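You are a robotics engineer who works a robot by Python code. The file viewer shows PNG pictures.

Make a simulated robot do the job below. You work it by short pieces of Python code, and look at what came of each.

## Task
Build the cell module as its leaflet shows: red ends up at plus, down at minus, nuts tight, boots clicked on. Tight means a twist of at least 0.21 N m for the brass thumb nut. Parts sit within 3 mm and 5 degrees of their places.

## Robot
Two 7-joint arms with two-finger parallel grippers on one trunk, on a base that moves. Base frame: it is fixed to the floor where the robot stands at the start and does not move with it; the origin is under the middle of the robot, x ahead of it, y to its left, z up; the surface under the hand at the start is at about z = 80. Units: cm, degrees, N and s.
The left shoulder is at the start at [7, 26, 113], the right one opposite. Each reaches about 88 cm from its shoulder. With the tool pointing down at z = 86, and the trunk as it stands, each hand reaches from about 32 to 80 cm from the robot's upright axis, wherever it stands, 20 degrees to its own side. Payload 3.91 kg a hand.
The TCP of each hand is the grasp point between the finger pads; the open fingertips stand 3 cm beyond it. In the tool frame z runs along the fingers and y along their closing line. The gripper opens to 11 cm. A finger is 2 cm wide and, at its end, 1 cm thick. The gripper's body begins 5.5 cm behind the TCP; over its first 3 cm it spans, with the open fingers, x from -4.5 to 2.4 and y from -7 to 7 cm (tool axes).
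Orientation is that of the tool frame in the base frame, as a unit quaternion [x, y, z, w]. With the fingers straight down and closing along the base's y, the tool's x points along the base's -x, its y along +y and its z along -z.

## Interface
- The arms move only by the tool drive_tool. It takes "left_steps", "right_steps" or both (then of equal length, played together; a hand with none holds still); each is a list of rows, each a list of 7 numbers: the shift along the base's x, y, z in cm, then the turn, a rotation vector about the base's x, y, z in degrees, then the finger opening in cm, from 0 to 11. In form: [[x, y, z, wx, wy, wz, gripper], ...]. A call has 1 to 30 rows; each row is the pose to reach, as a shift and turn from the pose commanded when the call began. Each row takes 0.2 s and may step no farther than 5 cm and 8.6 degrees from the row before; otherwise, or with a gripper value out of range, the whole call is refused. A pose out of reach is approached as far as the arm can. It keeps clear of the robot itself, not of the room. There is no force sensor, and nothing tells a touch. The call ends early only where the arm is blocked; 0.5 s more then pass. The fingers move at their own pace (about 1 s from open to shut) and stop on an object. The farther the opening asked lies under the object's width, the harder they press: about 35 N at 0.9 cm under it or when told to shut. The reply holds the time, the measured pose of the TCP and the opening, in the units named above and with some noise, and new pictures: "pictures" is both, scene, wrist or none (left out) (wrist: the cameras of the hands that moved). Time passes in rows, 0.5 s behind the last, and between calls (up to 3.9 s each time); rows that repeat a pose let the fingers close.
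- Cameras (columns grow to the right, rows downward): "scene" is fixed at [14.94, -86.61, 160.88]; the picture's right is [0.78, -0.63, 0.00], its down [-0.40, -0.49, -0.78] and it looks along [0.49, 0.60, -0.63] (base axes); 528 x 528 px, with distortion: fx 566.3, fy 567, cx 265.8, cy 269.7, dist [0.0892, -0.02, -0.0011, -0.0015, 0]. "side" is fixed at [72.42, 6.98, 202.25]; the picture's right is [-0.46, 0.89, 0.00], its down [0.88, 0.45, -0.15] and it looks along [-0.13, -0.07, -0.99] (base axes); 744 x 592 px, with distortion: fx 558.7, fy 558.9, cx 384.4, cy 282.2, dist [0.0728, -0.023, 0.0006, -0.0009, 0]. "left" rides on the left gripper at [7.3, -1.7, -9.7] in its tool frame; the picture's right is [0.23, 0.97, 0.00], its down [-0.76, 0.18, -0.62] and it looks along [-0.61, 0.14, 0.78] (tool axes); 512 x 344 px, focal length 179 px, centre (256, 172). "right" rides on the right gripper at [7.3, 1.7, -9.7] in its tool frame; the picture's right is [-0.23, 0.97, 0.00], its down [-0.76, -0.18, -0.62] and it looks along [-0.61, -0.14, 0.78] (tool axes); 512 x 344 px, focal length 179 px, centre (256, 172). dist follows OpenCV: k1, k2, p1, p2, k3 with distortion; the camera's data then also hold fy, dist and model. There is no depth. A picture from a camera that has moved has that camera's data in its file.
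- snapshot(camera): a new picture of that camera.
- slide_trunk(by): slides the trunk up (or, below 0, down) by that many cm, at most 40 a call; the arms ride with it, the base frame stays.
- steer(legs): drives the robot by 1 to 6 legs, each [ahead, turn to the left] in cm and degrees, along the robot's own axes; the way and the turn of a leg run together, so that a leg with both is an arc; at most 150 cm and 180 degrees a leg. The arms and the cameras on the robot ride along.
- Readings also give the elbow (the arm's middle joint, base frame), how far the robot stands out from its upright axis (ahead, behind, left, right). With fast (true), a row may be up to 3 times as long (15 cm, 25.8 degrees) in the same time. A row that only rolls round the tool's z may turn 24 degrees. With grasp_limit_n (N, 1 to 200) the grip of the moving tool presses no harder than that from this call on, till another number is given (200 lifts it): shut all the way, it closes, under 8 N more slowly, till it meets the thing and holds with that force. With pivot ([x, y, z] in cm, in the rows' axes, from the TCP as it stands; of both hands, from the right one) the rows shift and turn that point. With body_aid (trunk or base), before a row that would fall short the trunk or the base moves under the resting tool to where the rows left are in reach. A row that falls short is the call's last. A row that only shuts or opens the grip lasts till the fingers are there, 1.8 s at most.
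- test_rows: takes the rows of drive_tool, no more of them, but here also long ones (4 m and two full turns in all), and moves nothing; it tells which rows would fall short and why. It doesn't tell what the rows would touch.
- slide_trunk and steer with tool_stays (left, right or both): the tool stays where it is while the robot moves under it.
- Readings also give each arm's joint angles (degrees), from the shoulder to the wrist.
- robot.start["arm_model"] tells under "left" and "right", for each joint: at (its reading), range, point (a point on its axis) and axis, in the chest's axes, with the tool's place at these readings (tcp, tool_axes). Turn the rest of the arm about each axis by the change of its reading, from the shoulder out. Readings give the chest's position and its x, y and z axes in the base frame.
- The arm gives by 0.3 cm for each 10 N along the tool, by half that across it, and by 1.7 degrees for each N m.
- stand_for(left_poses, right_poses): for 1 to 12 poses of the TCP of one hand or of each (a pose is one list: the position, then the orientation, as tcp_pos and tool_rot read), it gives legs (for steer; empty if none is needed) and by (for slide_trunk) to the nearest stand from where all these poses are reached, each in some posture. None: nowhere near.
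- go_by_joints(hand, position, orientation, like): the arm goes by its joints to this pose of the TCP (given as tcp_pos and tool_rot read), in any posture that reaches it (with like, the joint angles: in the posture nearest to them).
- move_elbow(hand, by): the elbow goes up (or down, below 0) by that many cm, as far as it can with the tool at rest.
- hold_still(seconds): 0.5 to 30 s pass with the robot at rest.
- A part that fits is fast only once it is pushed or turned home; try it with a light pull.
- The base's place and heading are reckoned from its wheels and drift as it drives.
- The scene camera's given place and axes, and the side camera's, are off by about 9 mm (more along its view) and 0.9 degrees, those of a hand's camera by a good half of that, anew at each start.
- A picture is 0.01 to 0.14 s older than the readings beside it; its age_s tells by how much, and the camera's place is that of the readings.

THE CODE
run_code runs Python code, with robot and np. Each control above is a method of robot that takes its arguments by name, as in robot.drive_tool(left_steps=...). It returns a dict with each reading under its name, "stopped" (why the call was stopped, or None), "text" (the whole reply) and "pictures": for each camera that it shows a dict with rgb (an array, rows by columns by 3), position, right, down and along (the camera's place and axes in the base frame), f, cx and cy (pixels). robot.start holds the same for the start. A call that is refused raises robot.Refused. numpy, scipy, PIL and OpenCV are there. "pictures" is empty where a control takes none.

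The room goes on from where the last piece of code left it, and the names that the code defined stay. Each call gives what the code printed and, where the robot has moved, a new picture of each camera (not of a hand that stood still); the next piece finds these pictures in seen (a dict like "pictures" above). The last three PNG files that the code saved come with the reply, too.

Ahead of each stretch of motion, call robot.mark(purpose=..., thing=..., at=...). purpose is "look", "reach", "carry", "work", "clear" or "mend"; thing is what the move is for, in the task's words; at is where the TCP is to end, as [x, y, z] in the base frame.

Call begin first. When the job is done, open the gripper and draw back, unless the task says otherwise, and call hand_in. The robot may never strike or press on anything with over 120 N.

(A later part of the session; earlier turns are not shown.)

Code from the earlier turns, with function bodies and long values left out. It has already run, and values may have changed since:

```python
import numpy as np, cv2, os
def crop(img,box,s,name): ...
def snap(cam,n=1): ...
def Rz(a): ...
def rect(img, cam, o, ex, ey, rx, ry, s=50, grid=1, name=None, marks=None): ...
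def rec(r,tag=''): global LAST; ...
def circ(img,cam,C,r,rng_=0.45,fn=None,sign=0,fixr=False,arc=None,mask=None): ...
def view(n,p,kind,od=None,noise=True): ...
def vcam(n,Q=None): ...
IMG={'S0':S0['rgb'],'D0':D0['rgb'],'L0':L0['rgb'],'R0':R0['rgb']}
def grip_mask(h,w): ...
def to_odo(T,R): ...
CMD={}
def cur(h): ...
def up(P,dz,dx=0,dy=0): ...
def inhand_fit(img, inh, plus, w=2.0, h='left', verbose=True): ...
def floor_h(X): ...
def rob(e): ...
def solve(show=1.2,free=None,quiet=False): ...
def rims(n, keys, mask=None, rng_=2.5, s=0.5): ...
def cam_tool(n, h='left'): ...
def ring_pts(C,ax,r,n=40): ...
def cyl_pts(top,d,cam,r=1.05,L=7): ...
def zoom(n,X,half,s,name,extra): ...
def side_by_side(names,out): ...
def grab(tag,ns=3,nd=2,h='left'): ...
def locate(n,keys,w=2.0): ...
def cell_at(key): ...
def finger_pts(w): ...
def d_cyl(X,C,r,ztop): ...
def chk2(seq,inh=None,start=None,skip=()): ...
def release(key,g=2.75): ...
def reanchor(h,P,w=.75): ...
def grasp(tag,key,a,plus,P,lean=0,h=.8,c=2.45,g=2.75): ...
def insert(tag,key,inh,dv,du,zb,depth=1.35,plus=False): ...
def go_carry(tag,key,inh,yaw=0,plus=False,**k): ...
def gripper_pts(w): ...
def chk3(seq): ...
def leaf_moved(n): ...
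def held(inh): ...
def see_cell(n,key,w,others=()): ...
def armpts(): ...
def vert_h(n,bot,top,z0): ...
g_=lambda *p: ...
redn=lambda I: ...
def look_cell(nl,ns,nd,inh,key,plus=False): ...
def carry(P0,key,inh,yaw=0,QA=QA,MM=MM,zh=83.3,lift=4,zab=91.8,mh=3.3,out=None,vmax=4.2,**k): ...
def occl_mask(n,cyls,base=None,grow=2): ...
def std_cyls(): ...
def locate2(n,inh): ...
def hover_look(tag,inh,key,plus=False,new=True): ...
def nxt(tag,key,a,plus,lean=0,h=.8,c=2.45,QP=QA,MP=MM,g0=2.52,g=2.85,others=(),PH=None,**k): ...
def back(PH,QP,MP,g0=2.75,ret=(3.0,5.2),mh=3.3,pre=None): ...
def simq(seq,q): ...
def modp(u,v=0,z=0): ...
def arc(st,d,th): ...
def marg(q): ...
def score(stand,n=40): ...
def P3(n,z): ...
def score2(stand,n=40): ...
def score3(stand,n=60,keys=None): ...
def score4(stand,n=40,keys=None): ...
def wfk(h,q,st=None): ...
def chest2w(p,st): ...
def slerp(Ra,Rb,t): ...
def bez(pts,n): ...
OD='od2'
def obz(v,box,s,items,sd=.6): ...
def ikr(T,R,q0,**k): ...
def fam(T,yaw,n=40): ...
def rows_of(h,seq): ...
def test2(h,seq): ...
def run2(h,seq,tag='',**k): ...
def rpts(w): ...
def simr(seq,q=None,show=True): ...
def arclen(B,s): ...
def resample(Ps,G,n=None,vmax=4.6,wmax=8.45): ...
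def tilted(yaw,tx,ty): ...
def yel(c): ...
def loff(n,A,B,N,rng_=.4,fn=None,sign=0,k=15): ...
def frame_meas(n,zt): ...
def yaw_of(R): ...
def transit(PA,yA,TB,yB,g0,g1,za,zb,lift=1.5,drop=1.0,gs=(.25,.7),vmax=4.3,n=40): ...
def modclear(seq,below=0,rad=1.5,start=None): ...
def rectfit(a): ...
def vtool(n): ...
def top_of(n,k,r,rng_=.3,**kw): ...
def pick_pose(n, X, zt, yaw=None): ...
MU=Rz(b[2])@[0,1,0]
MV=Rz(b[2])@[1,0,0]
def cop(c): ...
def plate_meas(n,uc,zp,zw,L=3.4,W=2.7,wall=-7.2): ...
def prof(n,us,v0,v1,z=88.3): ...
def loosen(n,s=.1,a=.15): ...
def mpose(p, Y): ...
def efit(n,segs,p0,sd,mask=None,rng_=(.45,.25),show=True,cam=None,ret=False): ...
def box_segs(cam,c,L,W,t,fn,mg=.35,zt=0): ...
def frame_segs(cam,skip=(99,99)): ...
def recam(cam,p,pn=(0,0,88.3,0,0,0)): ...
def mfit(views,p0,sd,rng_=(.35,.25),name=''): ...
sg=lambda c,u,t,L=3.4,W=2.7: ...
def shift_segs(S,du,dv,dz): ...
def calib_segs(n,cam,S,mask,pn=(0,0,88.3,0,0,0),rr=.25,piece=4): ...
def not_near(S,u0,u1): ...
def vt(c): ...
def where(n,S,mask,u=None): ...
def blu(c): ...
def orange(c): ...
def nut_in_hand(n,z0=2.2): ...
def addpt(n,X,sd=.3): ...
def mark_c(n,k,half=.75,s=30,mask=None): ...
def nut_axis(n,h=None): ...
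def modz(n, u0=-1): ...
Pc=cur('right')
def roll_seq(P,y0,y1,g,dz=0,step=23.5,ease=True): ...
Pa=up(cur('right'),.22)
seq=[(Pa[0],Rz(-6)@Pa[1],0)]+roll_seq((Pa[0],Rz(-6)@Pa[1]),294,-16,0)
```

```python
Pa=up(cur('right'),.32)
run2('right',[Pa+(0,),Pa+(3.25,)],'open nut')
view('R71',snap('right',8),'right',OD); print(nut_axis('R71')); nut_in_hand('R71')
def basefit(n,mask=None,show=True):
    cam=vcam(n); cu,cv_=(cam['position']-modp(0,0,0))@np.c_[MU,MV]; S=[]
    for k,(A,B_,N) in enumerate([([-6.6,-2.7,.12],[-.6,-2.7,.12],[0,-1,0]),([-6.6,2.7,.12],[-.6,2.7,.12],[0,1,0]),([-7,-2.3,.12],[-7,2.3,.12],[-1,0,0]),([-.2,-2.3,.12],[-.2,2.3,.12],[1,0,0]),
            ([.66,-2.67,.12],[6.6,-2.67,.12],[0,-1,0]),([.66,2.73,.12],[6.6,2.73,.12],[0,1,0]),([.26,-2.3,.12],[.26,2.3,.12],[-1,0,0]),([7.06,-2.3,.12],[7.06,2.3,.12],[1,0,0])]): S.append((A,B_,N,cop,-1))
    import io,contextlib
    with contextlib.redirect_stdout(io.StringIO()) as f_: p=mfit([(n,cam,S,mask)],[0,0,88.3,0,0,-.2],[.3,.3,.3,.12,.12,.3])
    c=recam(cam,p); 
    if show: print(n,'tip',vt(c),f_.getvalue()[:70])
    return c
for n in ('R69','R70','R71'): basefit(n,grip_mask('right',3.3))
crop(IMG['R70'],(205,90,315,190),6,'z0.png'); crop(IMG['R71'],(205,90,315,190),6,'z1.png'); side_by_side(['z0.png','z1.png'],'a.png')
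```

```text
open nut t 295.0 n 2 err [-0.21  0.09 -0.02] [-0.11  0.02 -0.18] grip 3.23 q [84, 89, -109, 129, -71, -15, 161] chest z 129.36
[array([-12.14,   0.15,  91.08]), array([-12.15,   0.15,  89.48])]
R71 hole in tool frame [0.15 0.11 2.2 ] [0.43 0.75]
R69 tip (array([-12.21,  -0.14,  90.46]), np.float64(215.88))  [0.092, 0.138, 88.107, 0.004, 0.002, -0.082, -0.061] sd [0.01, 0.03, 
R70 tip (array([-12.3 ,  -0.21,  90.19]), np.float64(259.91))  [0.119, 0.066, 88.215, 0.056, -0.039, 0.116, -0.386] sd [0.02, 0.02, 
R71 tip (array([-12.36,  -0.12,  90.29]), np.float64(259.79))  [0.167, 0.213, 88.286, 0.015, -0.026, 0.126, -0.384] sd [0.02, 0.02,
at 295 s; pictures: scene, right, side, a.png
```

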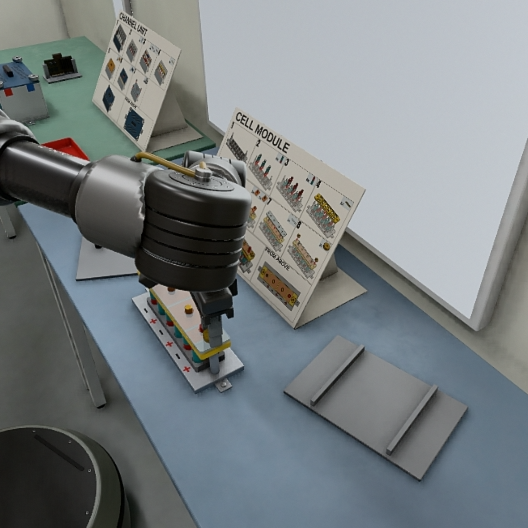

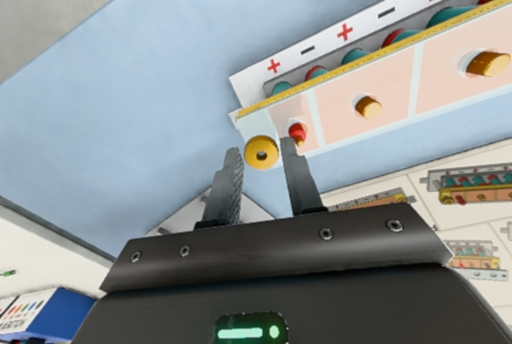

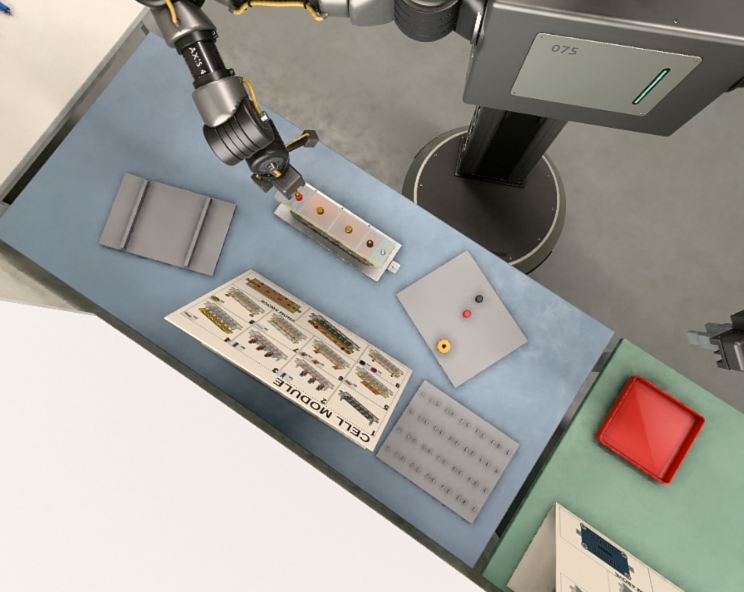

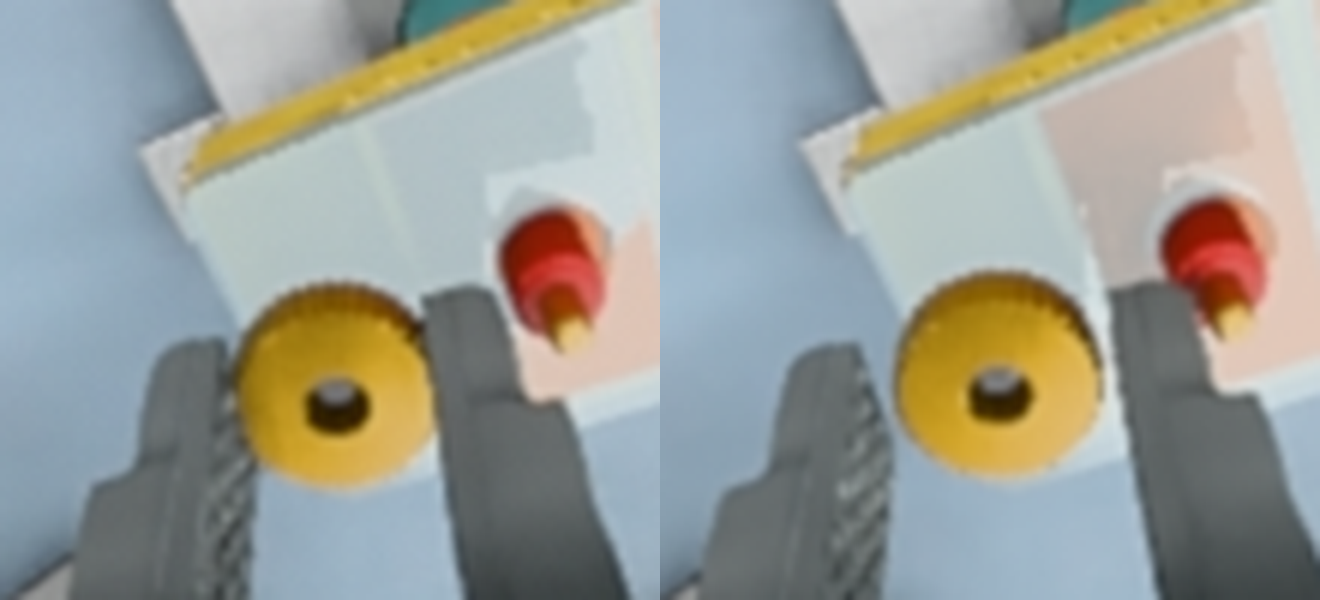

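```python
Pc=cur('right'); C0=Pc[0]+.06*MU-.09*MV; Rref=Rz(16)@Pc[1]   # orientation at yaw 0
def Ry(y): return Rz(y)@Rref
def rolls(T,y0,y1,g,dz=0,step=23.6):
    n=int(np.ceil(abs(y1-y0)/step)); return [(np.array(T)+[0,0,dz*t],Ry(y0+(y1-y0)*t),g) for t in np.arange(1,n+1)/n]
def wind_back(C,zs,y0,y1,lift,gopen=3.3):
    Ch=C+[0,0,lift]; Cl=C+[0,0,zs]
    return [(Ch,Ry(y0+6),gopen)]+rolls(Ch,y0+6,y1-12,gopen)+[((Ch+Cl)/2,Ry(y1-4),gopen),(Cl,Ry(y1),gopen),(Cl,Ry(y1),0)]
seq=wind_back(C0,-.08,-16,308,1.0); print(len(seq),test2('right',seq))
run2('right',seq,'wind back')
view('R72',snap('right',6),'right',OD); nut_in_hand('R72'); basefit('R72',grip_mask('right',2.6))
C1=C0+[0,0,-.08]
run2('right',rolls(C1+[0,0,-.0],308,-16,0),'stroke 2')
grab('73',8,0,'right'); nut_in_hand('R73'); basefit('R73',grip_mask('right',3.3))
crop(IMG['R70'],(205,90,315,190),6,'z0.png'); crop(IMG['R73'],(205,90,315,190),6,'z1.png'); side_by_side(['z0.png','z1.png'],'a.png')
crop(IMG['S70'],(190,310,240,365),12,'z0.png'); crop(IMG['S73'],(190,310,240,365),12,'z1.png'); side_by_side(['z0.png','z1.png'],'b.png')
```

```text
17 every row is in reach
wind back t 299.2 n 17 err [-0.08  0.08 -0.03] [-0.15 -0.05 -0.21] grip 2.63 q [67, 89, -92, 129, -71, -16, -163] chest z 129.36
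R72 hole in tool frame [0.06 0.07 2.2 ] [0.42 0.85]
R72 tip (array([-12.28,  -0.12,  90.3 ]), np.float64(224.03))  [0.066, 0.236, 88.051, 0.003, 0.003, -0.15, -0.079] sd [0.01, 0.04, 0
stroke 2 t 302.5 n 14 err [-0.14  0.1   0.06] [ 0.1  -0.13 -0.18] grip 2.52 q [54, 89, -78, 129, -71, -16, 161] chest z 129.36
R73 hole in tool frame [-0.01  0.04  2.2 ] [0.43 0.65]
R73 tip (array([-12.3 ,  -0.19,  90.09]), np.float64(259.77))  [0.01, 0.099, 88.113, 0.031, -0.031, 0.04, -0.352] sd [0.02, 0.02, 0.
at 302 s; pictures: scene, right, side, a.png, b.png
```

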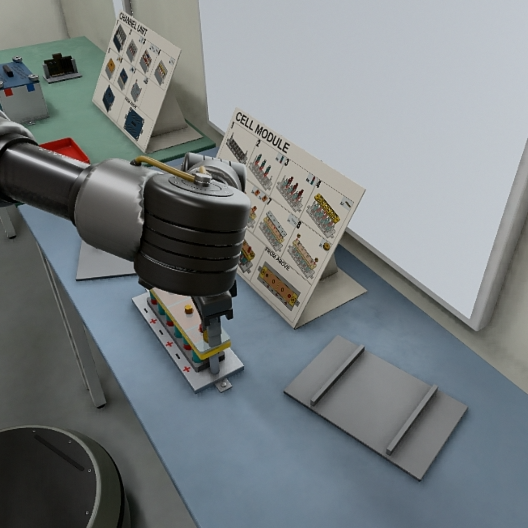

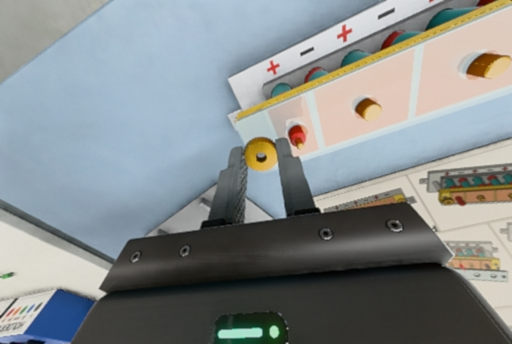

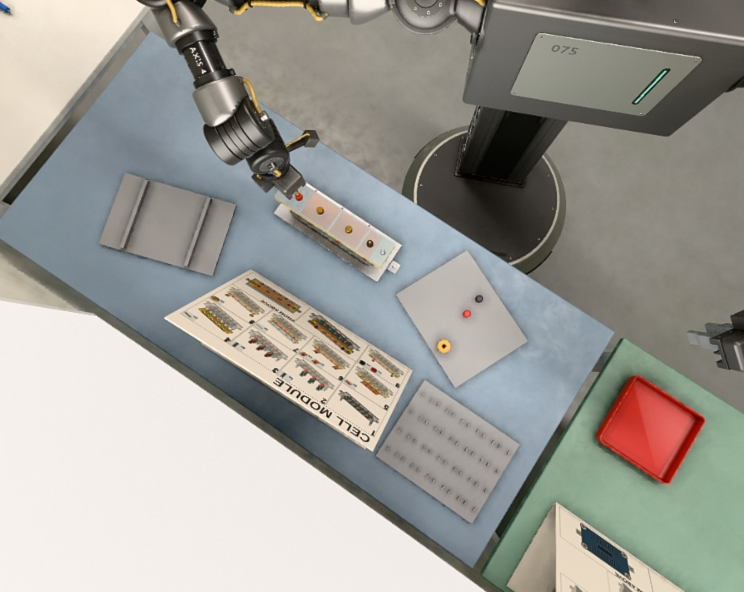

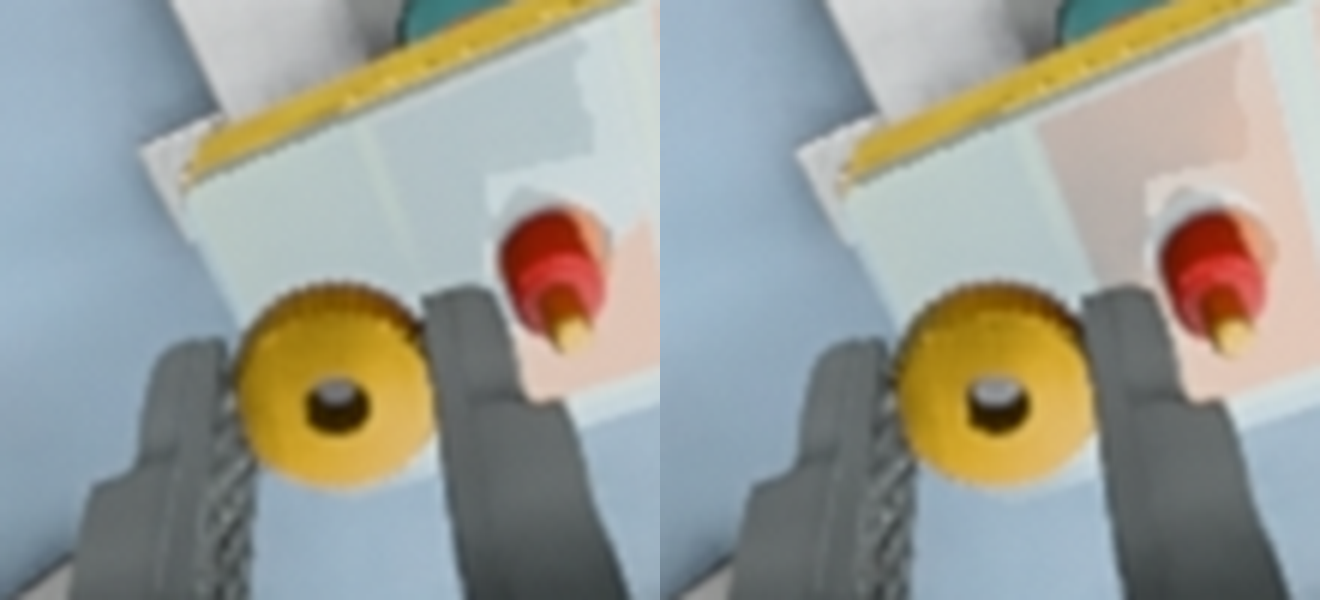

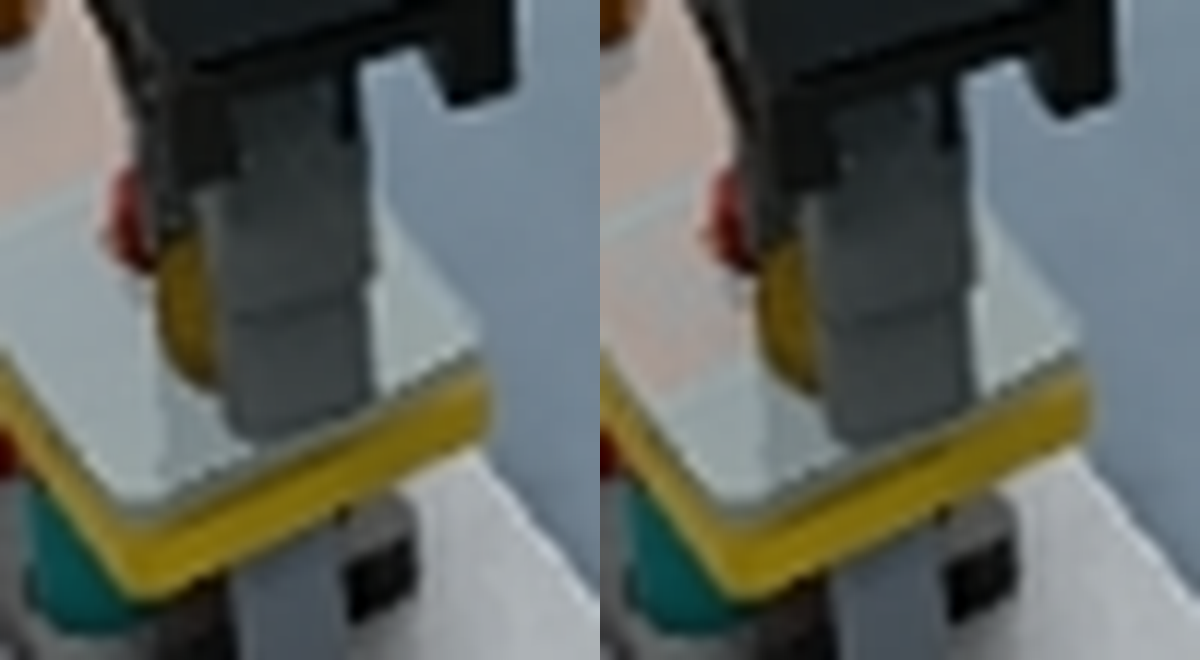

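```python
import inspect
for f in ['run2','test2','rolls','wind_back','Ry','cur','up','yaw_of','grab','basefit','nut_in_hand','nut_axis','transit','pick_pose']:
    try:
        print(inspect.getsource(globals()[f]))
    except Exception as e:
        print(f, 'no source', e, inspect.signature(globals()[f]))
print('C0',C0,'C1',C1)
print(CMD['right'])
```

```text
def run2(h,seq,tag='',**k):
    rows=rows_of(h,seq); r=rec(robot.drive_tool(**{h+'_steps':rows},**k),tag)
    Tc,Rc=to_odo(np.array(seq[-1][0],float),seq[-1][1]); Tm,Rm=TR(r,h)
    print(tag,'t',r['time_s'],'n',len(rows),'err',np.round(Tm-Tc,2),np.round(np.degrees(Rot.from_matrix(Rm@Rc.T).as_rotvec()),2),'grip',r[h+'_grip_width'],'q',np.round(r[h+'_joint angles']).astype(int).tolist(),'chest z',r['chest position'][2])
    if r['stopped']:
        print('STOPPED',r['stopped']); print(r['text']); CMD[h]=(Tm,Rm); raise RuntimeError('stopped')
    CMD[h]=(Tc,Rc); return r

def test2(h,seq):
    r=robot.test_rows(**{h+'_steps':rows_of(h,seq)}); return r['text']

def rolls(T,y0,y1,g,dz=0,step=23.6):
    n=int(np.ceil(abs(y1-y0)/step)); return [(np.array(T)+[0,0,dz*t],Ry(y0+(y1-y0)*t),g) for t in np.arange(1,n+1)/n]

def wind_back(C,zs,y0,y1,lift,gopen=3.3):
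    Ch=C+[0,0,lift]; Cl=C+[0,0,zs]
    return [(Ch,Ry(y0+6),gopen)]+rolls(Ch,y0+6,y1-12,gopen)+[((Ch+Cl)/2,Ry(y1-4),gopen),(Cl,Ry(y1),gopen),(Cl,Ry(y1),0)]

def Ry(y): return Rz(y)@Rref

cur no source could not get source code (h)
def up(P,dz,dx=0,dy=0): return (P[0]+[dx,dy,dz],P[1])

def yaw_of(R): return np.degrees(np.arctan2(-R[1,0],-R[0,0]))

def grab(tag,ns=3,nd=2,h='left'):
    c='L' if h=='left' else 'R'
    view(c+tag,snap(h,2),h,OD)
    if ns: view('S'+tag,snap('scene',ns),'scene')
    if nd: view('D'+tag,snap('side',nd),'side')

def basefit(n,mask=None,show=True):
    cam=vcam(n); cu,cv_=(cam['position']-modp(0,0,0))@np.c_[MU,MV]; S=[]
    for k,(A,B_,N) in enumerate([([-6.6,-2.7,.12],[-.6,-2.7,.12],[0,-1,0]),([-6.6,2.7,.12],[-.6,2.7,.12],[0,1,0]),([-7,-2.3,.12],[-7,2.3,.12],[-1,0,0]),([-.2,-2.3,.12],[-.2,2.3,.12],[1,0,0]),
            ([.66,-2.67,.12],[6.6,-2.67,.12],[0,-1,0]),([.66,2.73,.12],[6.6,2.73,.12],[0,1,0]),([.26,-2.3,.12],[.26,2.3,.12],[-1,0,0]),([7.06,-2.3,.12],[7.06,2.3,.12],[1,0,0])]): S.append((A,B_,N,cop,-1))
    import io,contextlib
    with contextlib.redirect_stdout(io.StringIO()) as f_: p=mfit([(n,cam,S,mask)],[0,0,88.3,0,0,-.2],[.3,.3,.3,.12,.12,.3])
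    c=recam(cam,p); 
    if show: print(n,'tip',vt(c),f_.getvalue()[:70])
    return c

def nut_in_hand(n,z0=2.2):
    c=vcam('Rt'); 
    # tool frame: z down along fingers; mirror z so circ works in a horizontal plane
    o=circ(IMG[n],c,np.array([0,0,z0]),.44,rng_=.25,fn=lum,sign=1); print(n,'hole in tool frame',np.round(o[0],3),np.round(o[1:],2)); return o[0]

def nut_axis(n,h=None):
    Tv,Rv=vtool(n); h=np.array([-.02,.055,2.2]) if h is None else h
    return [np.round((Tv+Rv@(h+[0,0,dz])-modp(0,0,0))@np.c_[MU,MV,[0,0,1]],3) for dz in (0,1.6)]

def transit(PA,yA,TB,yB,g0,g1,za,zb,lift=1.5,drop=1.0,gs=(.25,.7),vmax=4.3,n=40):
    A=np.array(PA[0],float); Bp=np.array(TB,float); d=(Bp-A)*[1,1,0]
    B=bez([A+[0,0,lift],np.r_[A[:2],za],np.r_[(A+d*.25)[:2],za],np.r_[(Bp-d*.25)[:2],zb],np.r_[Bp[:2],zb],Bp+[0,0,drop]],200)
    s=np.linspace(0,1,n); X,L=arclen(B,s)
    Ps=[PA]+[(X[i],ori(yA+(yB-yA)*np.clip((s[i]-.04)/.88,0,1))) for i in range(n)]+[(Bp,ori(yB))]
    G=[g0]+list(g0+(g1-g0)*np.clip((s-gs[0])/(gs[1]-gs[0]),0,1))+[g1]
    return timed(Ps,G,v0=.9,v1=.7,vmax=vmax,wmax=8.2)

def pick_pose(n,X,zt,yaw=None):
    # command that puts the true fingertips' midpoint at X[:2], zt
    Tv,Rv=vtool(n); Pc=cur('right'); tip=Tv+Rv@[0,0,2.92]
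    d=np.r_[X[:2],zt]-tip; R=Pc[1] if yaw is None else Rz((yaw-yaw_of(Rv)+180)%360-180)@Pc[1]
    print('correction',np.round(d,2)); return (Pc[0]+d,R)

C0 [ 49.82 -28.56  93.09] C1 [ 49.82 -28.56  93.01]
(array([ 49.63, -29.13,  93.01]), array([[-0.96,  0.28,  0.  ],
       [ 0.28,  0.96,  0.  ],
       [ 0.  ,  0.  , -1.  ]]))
at 302 s; pictures: none, as the robot has not moved
```

```python
grab('n3',3,2,'right')
from PIL import Image
print([k for k in IMG.keys()][-12:])
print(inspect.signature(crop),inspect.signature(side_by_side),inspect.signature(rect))
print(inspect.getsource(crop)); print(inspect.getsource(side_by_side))
Image.fromarray(np.clip(IMG['Rn3'],0,255).astype(np.uint8)).resize((1536,1032),Image.LANCZOS).save('/tmp/a.png')
```

```text
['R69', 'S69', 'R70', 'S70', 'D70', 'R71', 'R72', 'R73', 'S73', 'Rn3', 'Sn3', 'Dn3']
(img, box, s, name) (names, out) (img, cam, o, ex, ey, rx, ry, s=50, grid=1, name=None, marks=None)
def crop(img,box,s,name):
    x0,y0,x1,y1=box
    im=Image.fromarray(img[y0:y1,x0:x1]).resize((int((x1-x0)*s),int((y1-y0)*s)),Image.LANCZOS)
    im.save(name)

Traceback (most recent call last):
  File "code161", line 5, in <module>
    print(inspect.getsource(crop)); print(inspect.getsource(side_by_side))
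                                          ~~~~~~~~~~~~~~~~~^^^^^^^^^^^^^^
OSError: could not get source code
at 302 s; pictures: none, as the robot has not moved
```

```python
Image.fromarray(np.clip(IMG['Rn3'],0,255).astype(np.uint8)).resize((1536,1032),Image.LANCZOS).save('/tmp/a.png')
Image.fromarray(np.clip(IMG['Sn3'],0,255).astype(np.uint8)).resize((1056,1056),Image.LANCZOS).save('/tmp/b.png')
Image.fromarray(np.clip(IMG['Dn3'],0,255).astype(np.uint8)).resize((1488,1184),Image.LANCZOS).save('/tmp/c.png')
```

```text
at 302 s; pictures: a.png, b.png, c.png
```

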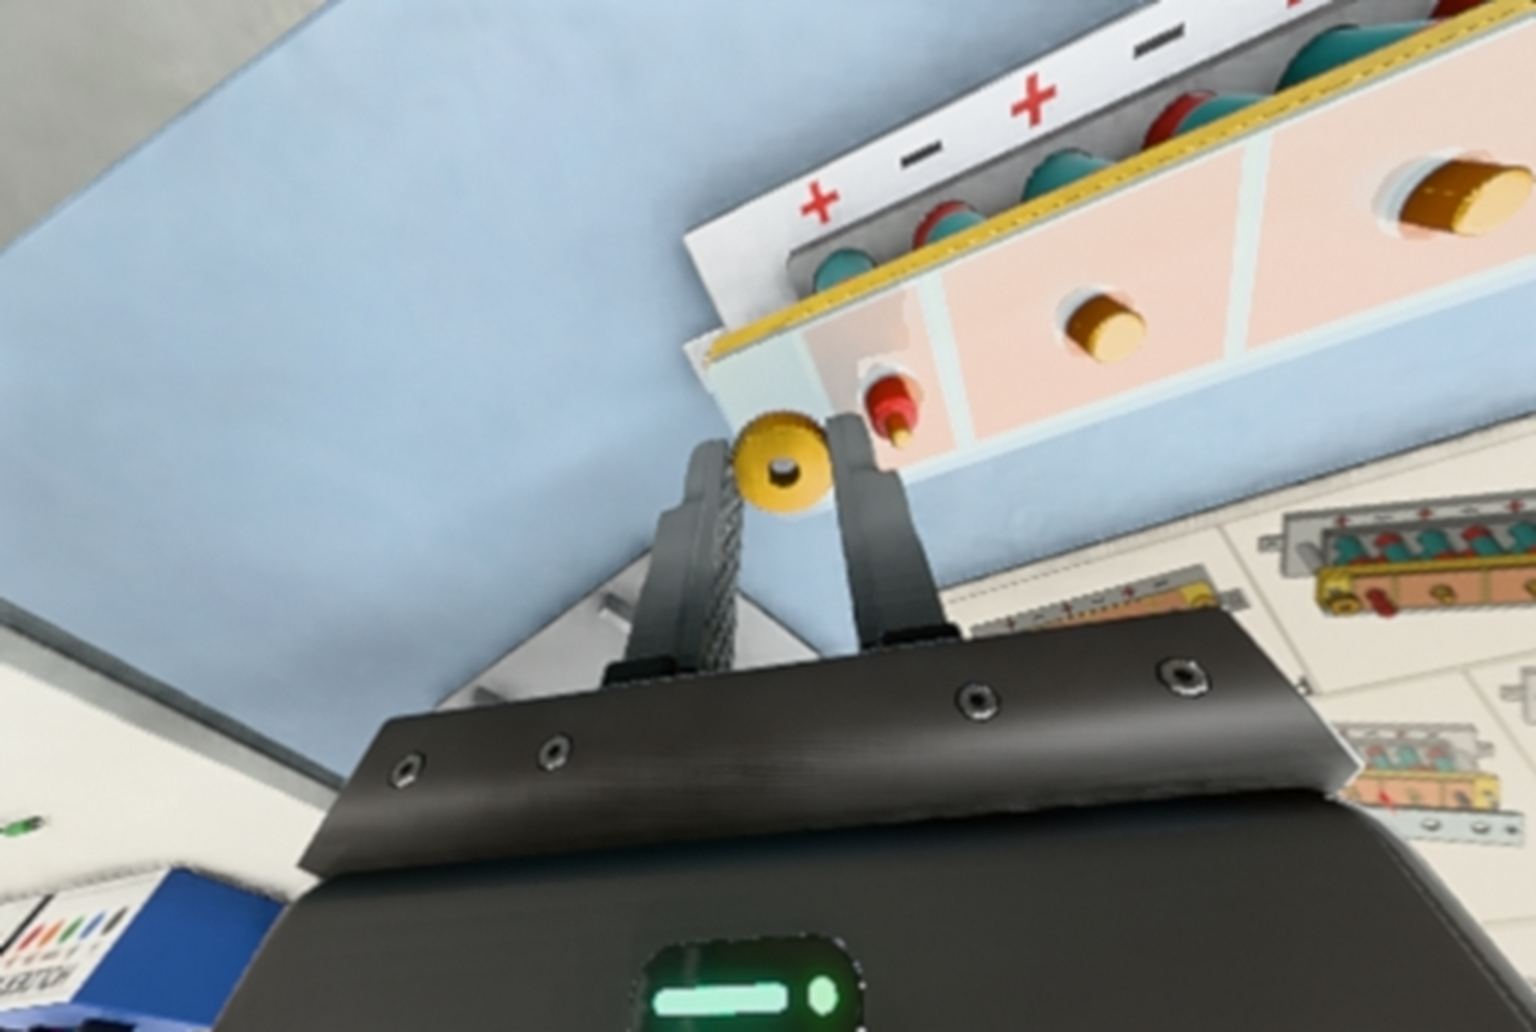

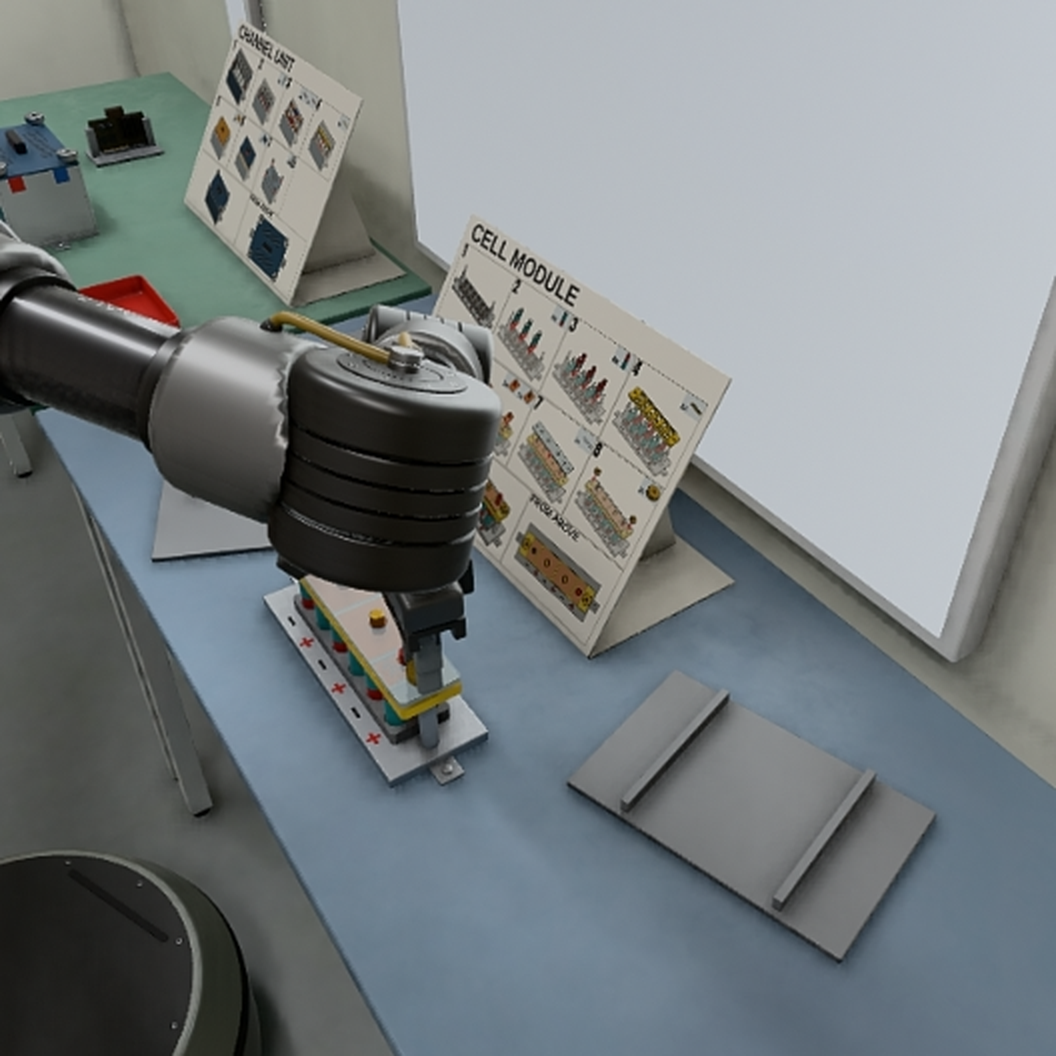

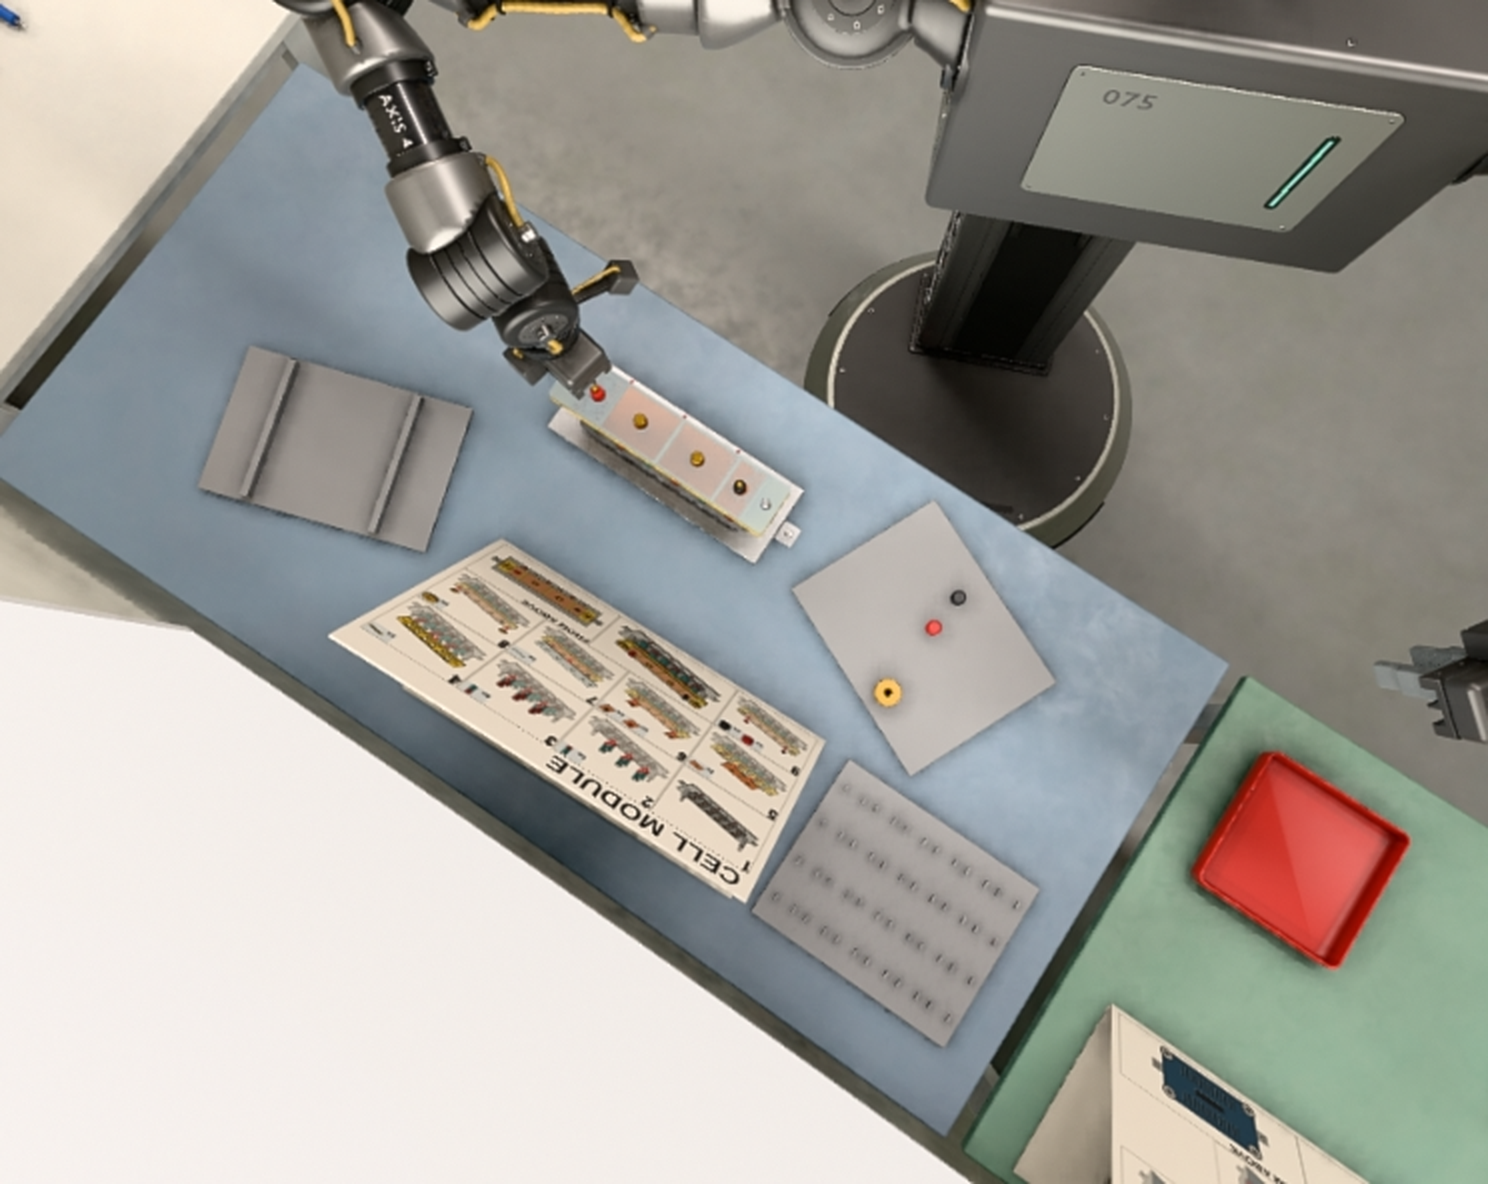

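```python
c=basefit('Rn3')
print(vtool('Rn3')[0], cur('right')[0])
nut_in_hand('Rn3')
seq=[(C1,Ry(-16),3.25)]+wind_back(C1,0,-16,308,1.05)
print(len(seq)); print(test2('right',seq))
```

```text
Rn3 tip (array([-12.31,  -0.2 ,  90.09]), np.float64(259.75))  [0.014, 0.102, 88.106, 0.025, -0.026, 0.057, -0.344] sd [0.02, 0.02, 
[ 49.61 -28.58  92.91] [ 49.82 -28.56  93.01]
Rn3 hole in tool frame [-0.01  0.04  2.2 ] [0.43 0.65]
18
every row is in reach
at 302 s; pictures: scene, side
```

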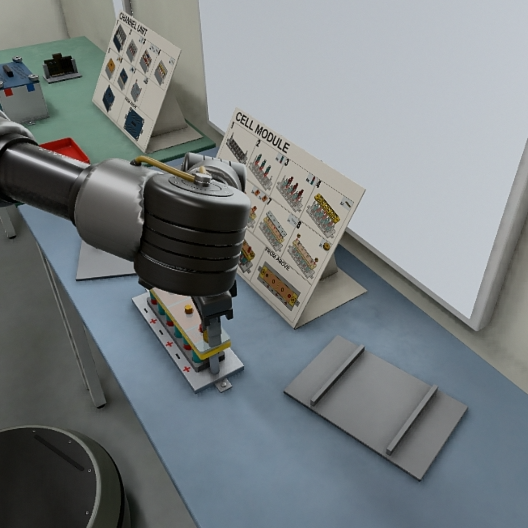

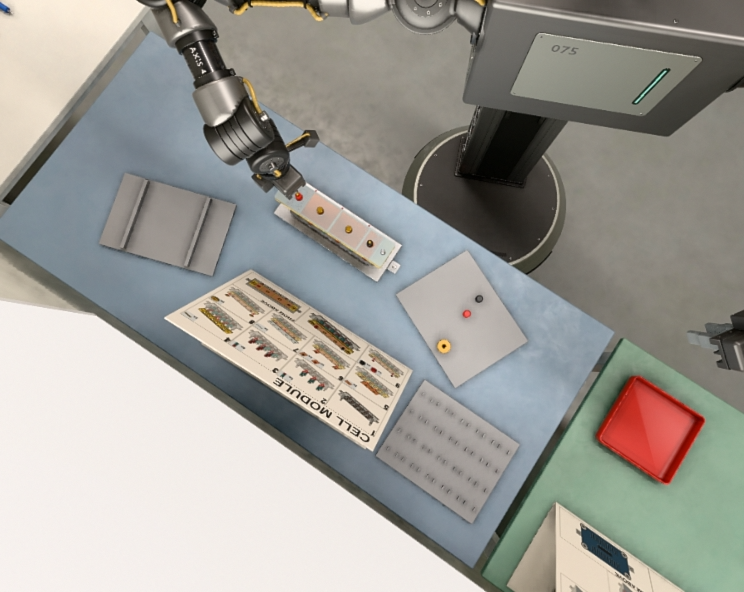

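```python
def stroke(C,zs,ye,y0,y1,tag,lift=1.05):
    seq=[(C,Ry(ye),3.25)]+wind_back(C,zs,ye,y0,lift)
    t=test2('right',seq); assert t.startswith('every'),t
    run2('right',seq,tag+' back')
    Cn=C+[0,0,zs]
    seq=rolls(Cn,y0,y1,0); t=test2('right',seq); assert t.startswith('every'),t
    run2('right',seq,tag+' turn')
    return Cn
robot.mark(purpose='work',thing='first brass thumb nut',at=[float(x) for x in to_odo(C1+[0,0,-.08],Ry(-16))[0]])
C2=stroke(C1,-.08,-16,308,-16,'s3')
grab('74',0,0,'right'); basefit('R74'); nut_in_hand('R74'); print(vtool('R74')[0])
crop(IMG['R74'],(200,90,340,200),8,'/tmp/a.png')
```

```text
s3 back t 307.2 n 18 err [-0.09  0.07  0.18] [ 0.    0.   -0.32] grip 2.63 q [44, 89, -68, 129, -71, -15, -163] chest z 129.36
s3 turn t 311.0 n 14 err [-0.15  0.09 -0.04] [-0.02 -0.11 -0.06] grip 2.56 q [36, 88, -60, 129, -72, -16, 161] chest z 129.35
R74 tip (array([-12.29,  -0.15,  89.99]), np.float64(259.92))  [0.015, 0.045, 88.245, 0.017, -0.032, 0.036, -0.353] sd [0.02, 0.02, 
R74 hole in tool frame [0.08 0.05 2.2 ] [0.46 0.73]
[ 49.6  -28.56  92.95]
at 311 s; pictures: scene, side, a.png
```

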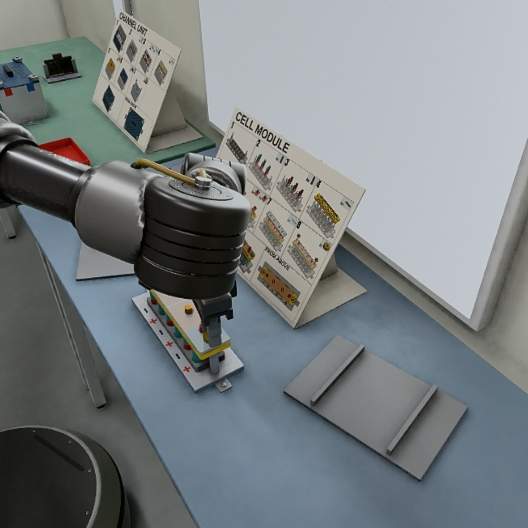

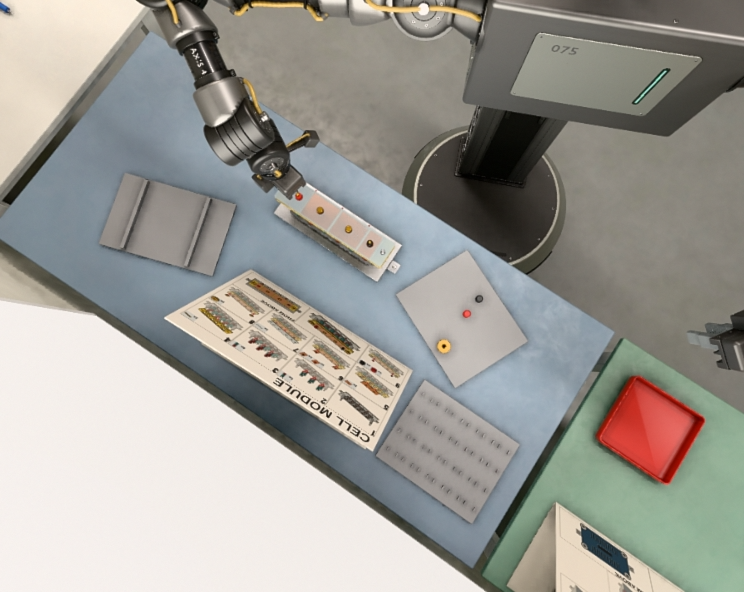

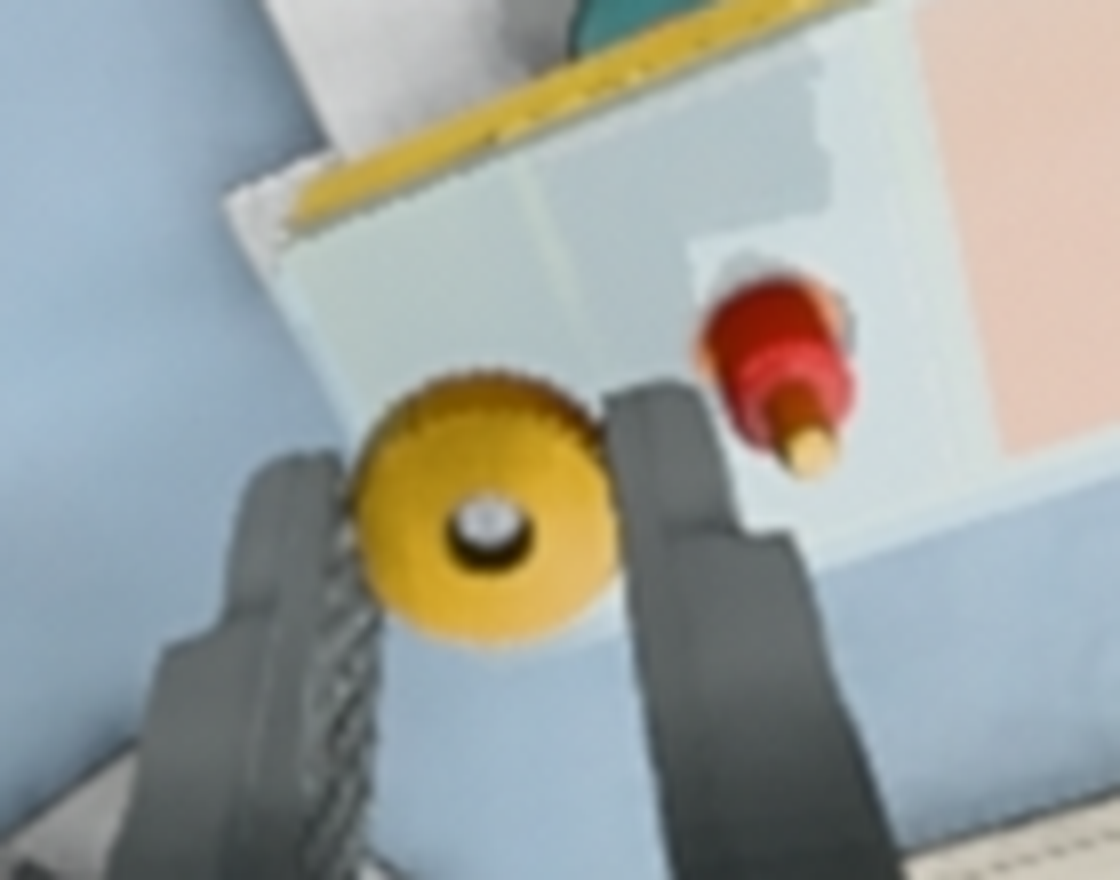

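```python
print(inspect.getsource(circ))
c=vcam('Rt')
def nutview(n,out,zs=(2.2,)):
    ims=[]
    rect(IMG[n],c,np.array([0,0,2.3]),np.array([0,1.,0]),np.array([1.,0,0]),(-1.8,1.8),(-1.8,1.8),s=200,grid=.5,name=out)
for n in ['Rn3','R74']:
    nutview(n,'/tmp/%s.png'%n)
```

```text
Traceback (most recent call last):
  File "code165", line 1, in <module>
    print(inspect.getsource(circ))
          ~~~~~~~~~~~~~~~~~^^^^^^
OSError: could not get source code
at 311 s; pictures: none, as the robot has not moved
```

```python
import cv2
ct=vcam('Rt'); print({k:(np.round(v,3) if not isinstance(v,(str,type(None))) and np.size(v)<10 else '...') for k,v in ct.items()})
def pj(c,X):
    d=np.asarray(X,float)-np.array(c['position']); x=d@np.array(c['right']); y=d@np.array(c['down']); z=d@np.array(c['along'])
    return np.stack([c['cx']+c['f']*x/z, c['cy']+c.get('fy',c['f'])*y/z],-1)
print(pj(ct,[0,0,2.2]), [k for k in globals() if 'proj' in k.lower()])
for n in ['R72','R73','Rn3','R74']:
    crop(IMG[n],(240,130,284,176),14,'/tmp/%s.png'%n)
side_by_side(['/tmp/%s.png'%n for n in ['R72','Rn3','R74']],'/tmp/a.png')
```

```text
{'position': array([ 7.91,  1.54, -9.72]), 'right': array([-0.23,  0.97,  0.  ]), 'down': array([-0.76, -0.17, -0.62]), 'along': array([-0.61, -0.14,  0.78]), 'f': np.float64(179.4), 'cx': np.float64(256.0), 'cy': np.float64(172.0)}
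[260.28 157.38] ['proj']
at 311 s; pictures: R73.png, a.png
```

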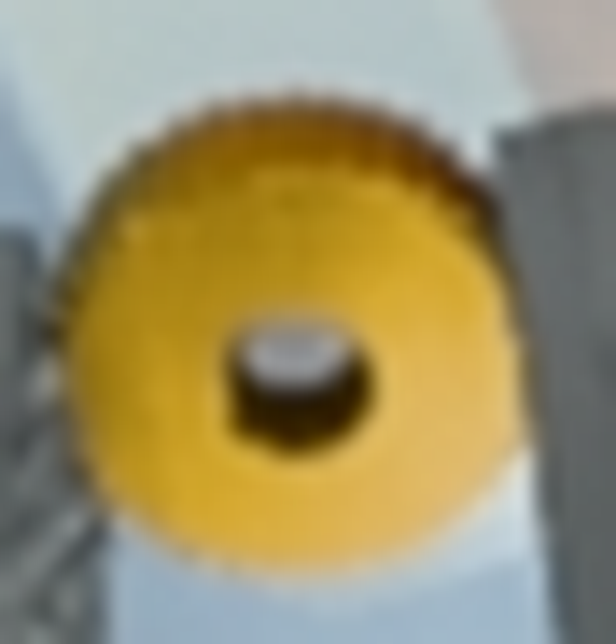

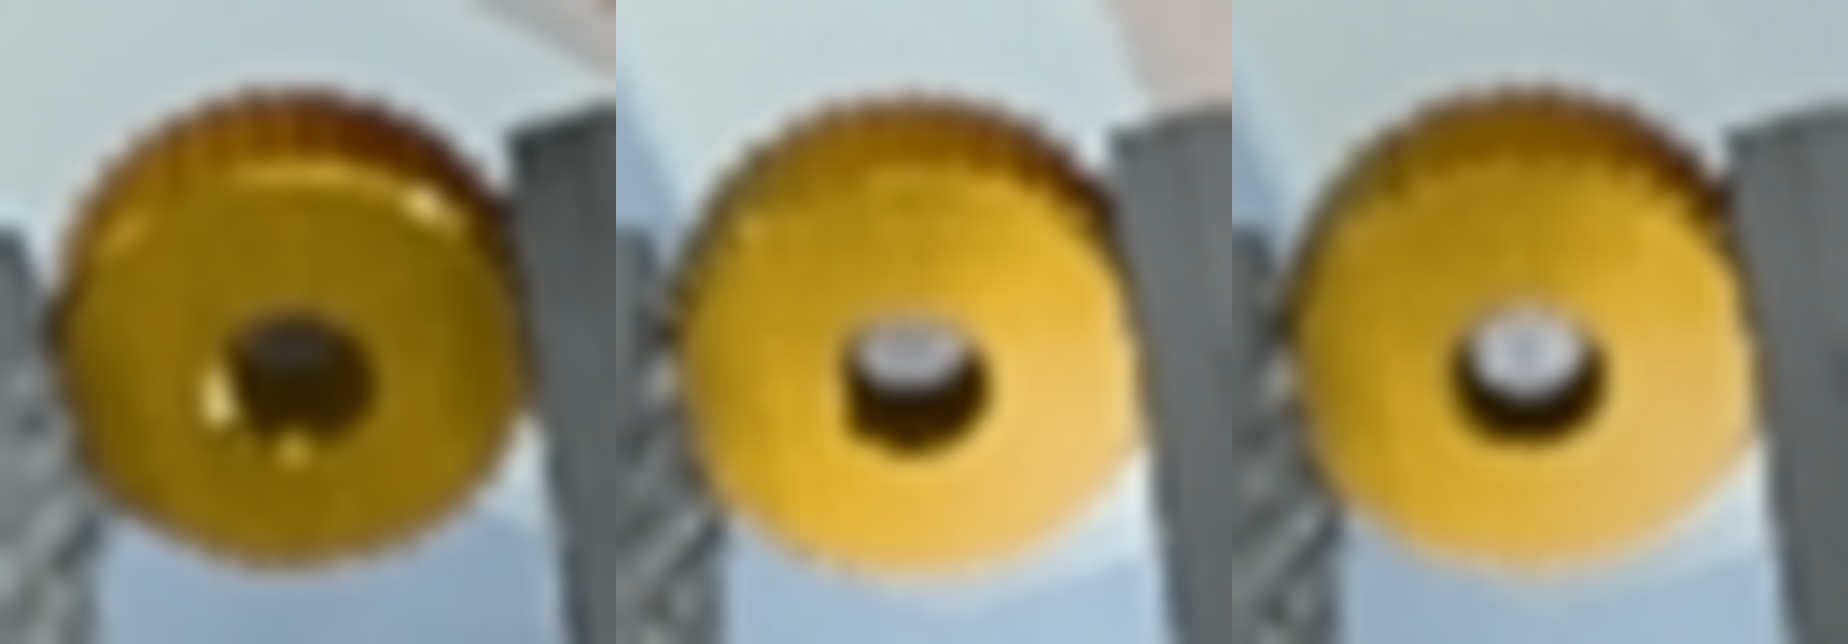

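```python
C3=stroke(C2,-.05,-16,308,-16,'s4')
grab('75',0,0,'right'); basefit('R75'); nut_in_hand('R75'); print(vtool('R75')[0])
crop(IMG['R75'],(200,90,340,200),8,'/tmp/a.png')
crop(IMG['R75'],(240,130,284,176),14,'/tmp/R75.png')
side_by_side(['/tmp/%s.png'%n for n in ['Rn3','R74','R75']],'/tmp/b.png')
```

```text
s4 back t 316.5 n 18 err [-0.06  0.04  0.26] [ 0.05  0.1  -0.21] grip 2.64 q [30, 88, -53, 129, -72, -15, -164] chest z 129.36
s4 turn t 319.8 n 14 err [-0.18  0.12 -0.03] [-0.11  0.02 -0.29] grip 2.54 q [25, 88, -48, 129, -72, -16, 161] chest z 129.36
R75 tip (array([-12.29,  -0.12,  90.06]), np.float64(259.82))  [0.034, 0.158, 88.222, 0.016, -0.034, -0.089, -0.333] sd [0.02, 0.02,
R75 hole in tool frame [0.21 0.06 2.2 ] [0.46 0.73]
[ 49.71 -28.54  92.99]
Traceback (most recent call last):
  File "code167", line 5, in <module>
    side_by_side(['/tmp/%s.png'%n for n in ['Rn3','R74','R75']],'/tmp/b.png')
    ~~~~~~~~~~~~^^^^^^^^^^^^^^^^^^^^^^^^^^^^^^^^^^^^^^^^^^^^^^^^^^^^^^^^^^^^^
FileNotFoundError: [Errno 2] No such file or directory: '/tmp/Rn3.png'
at 320 s; pictures: scene, side, a.png, R75.png
```

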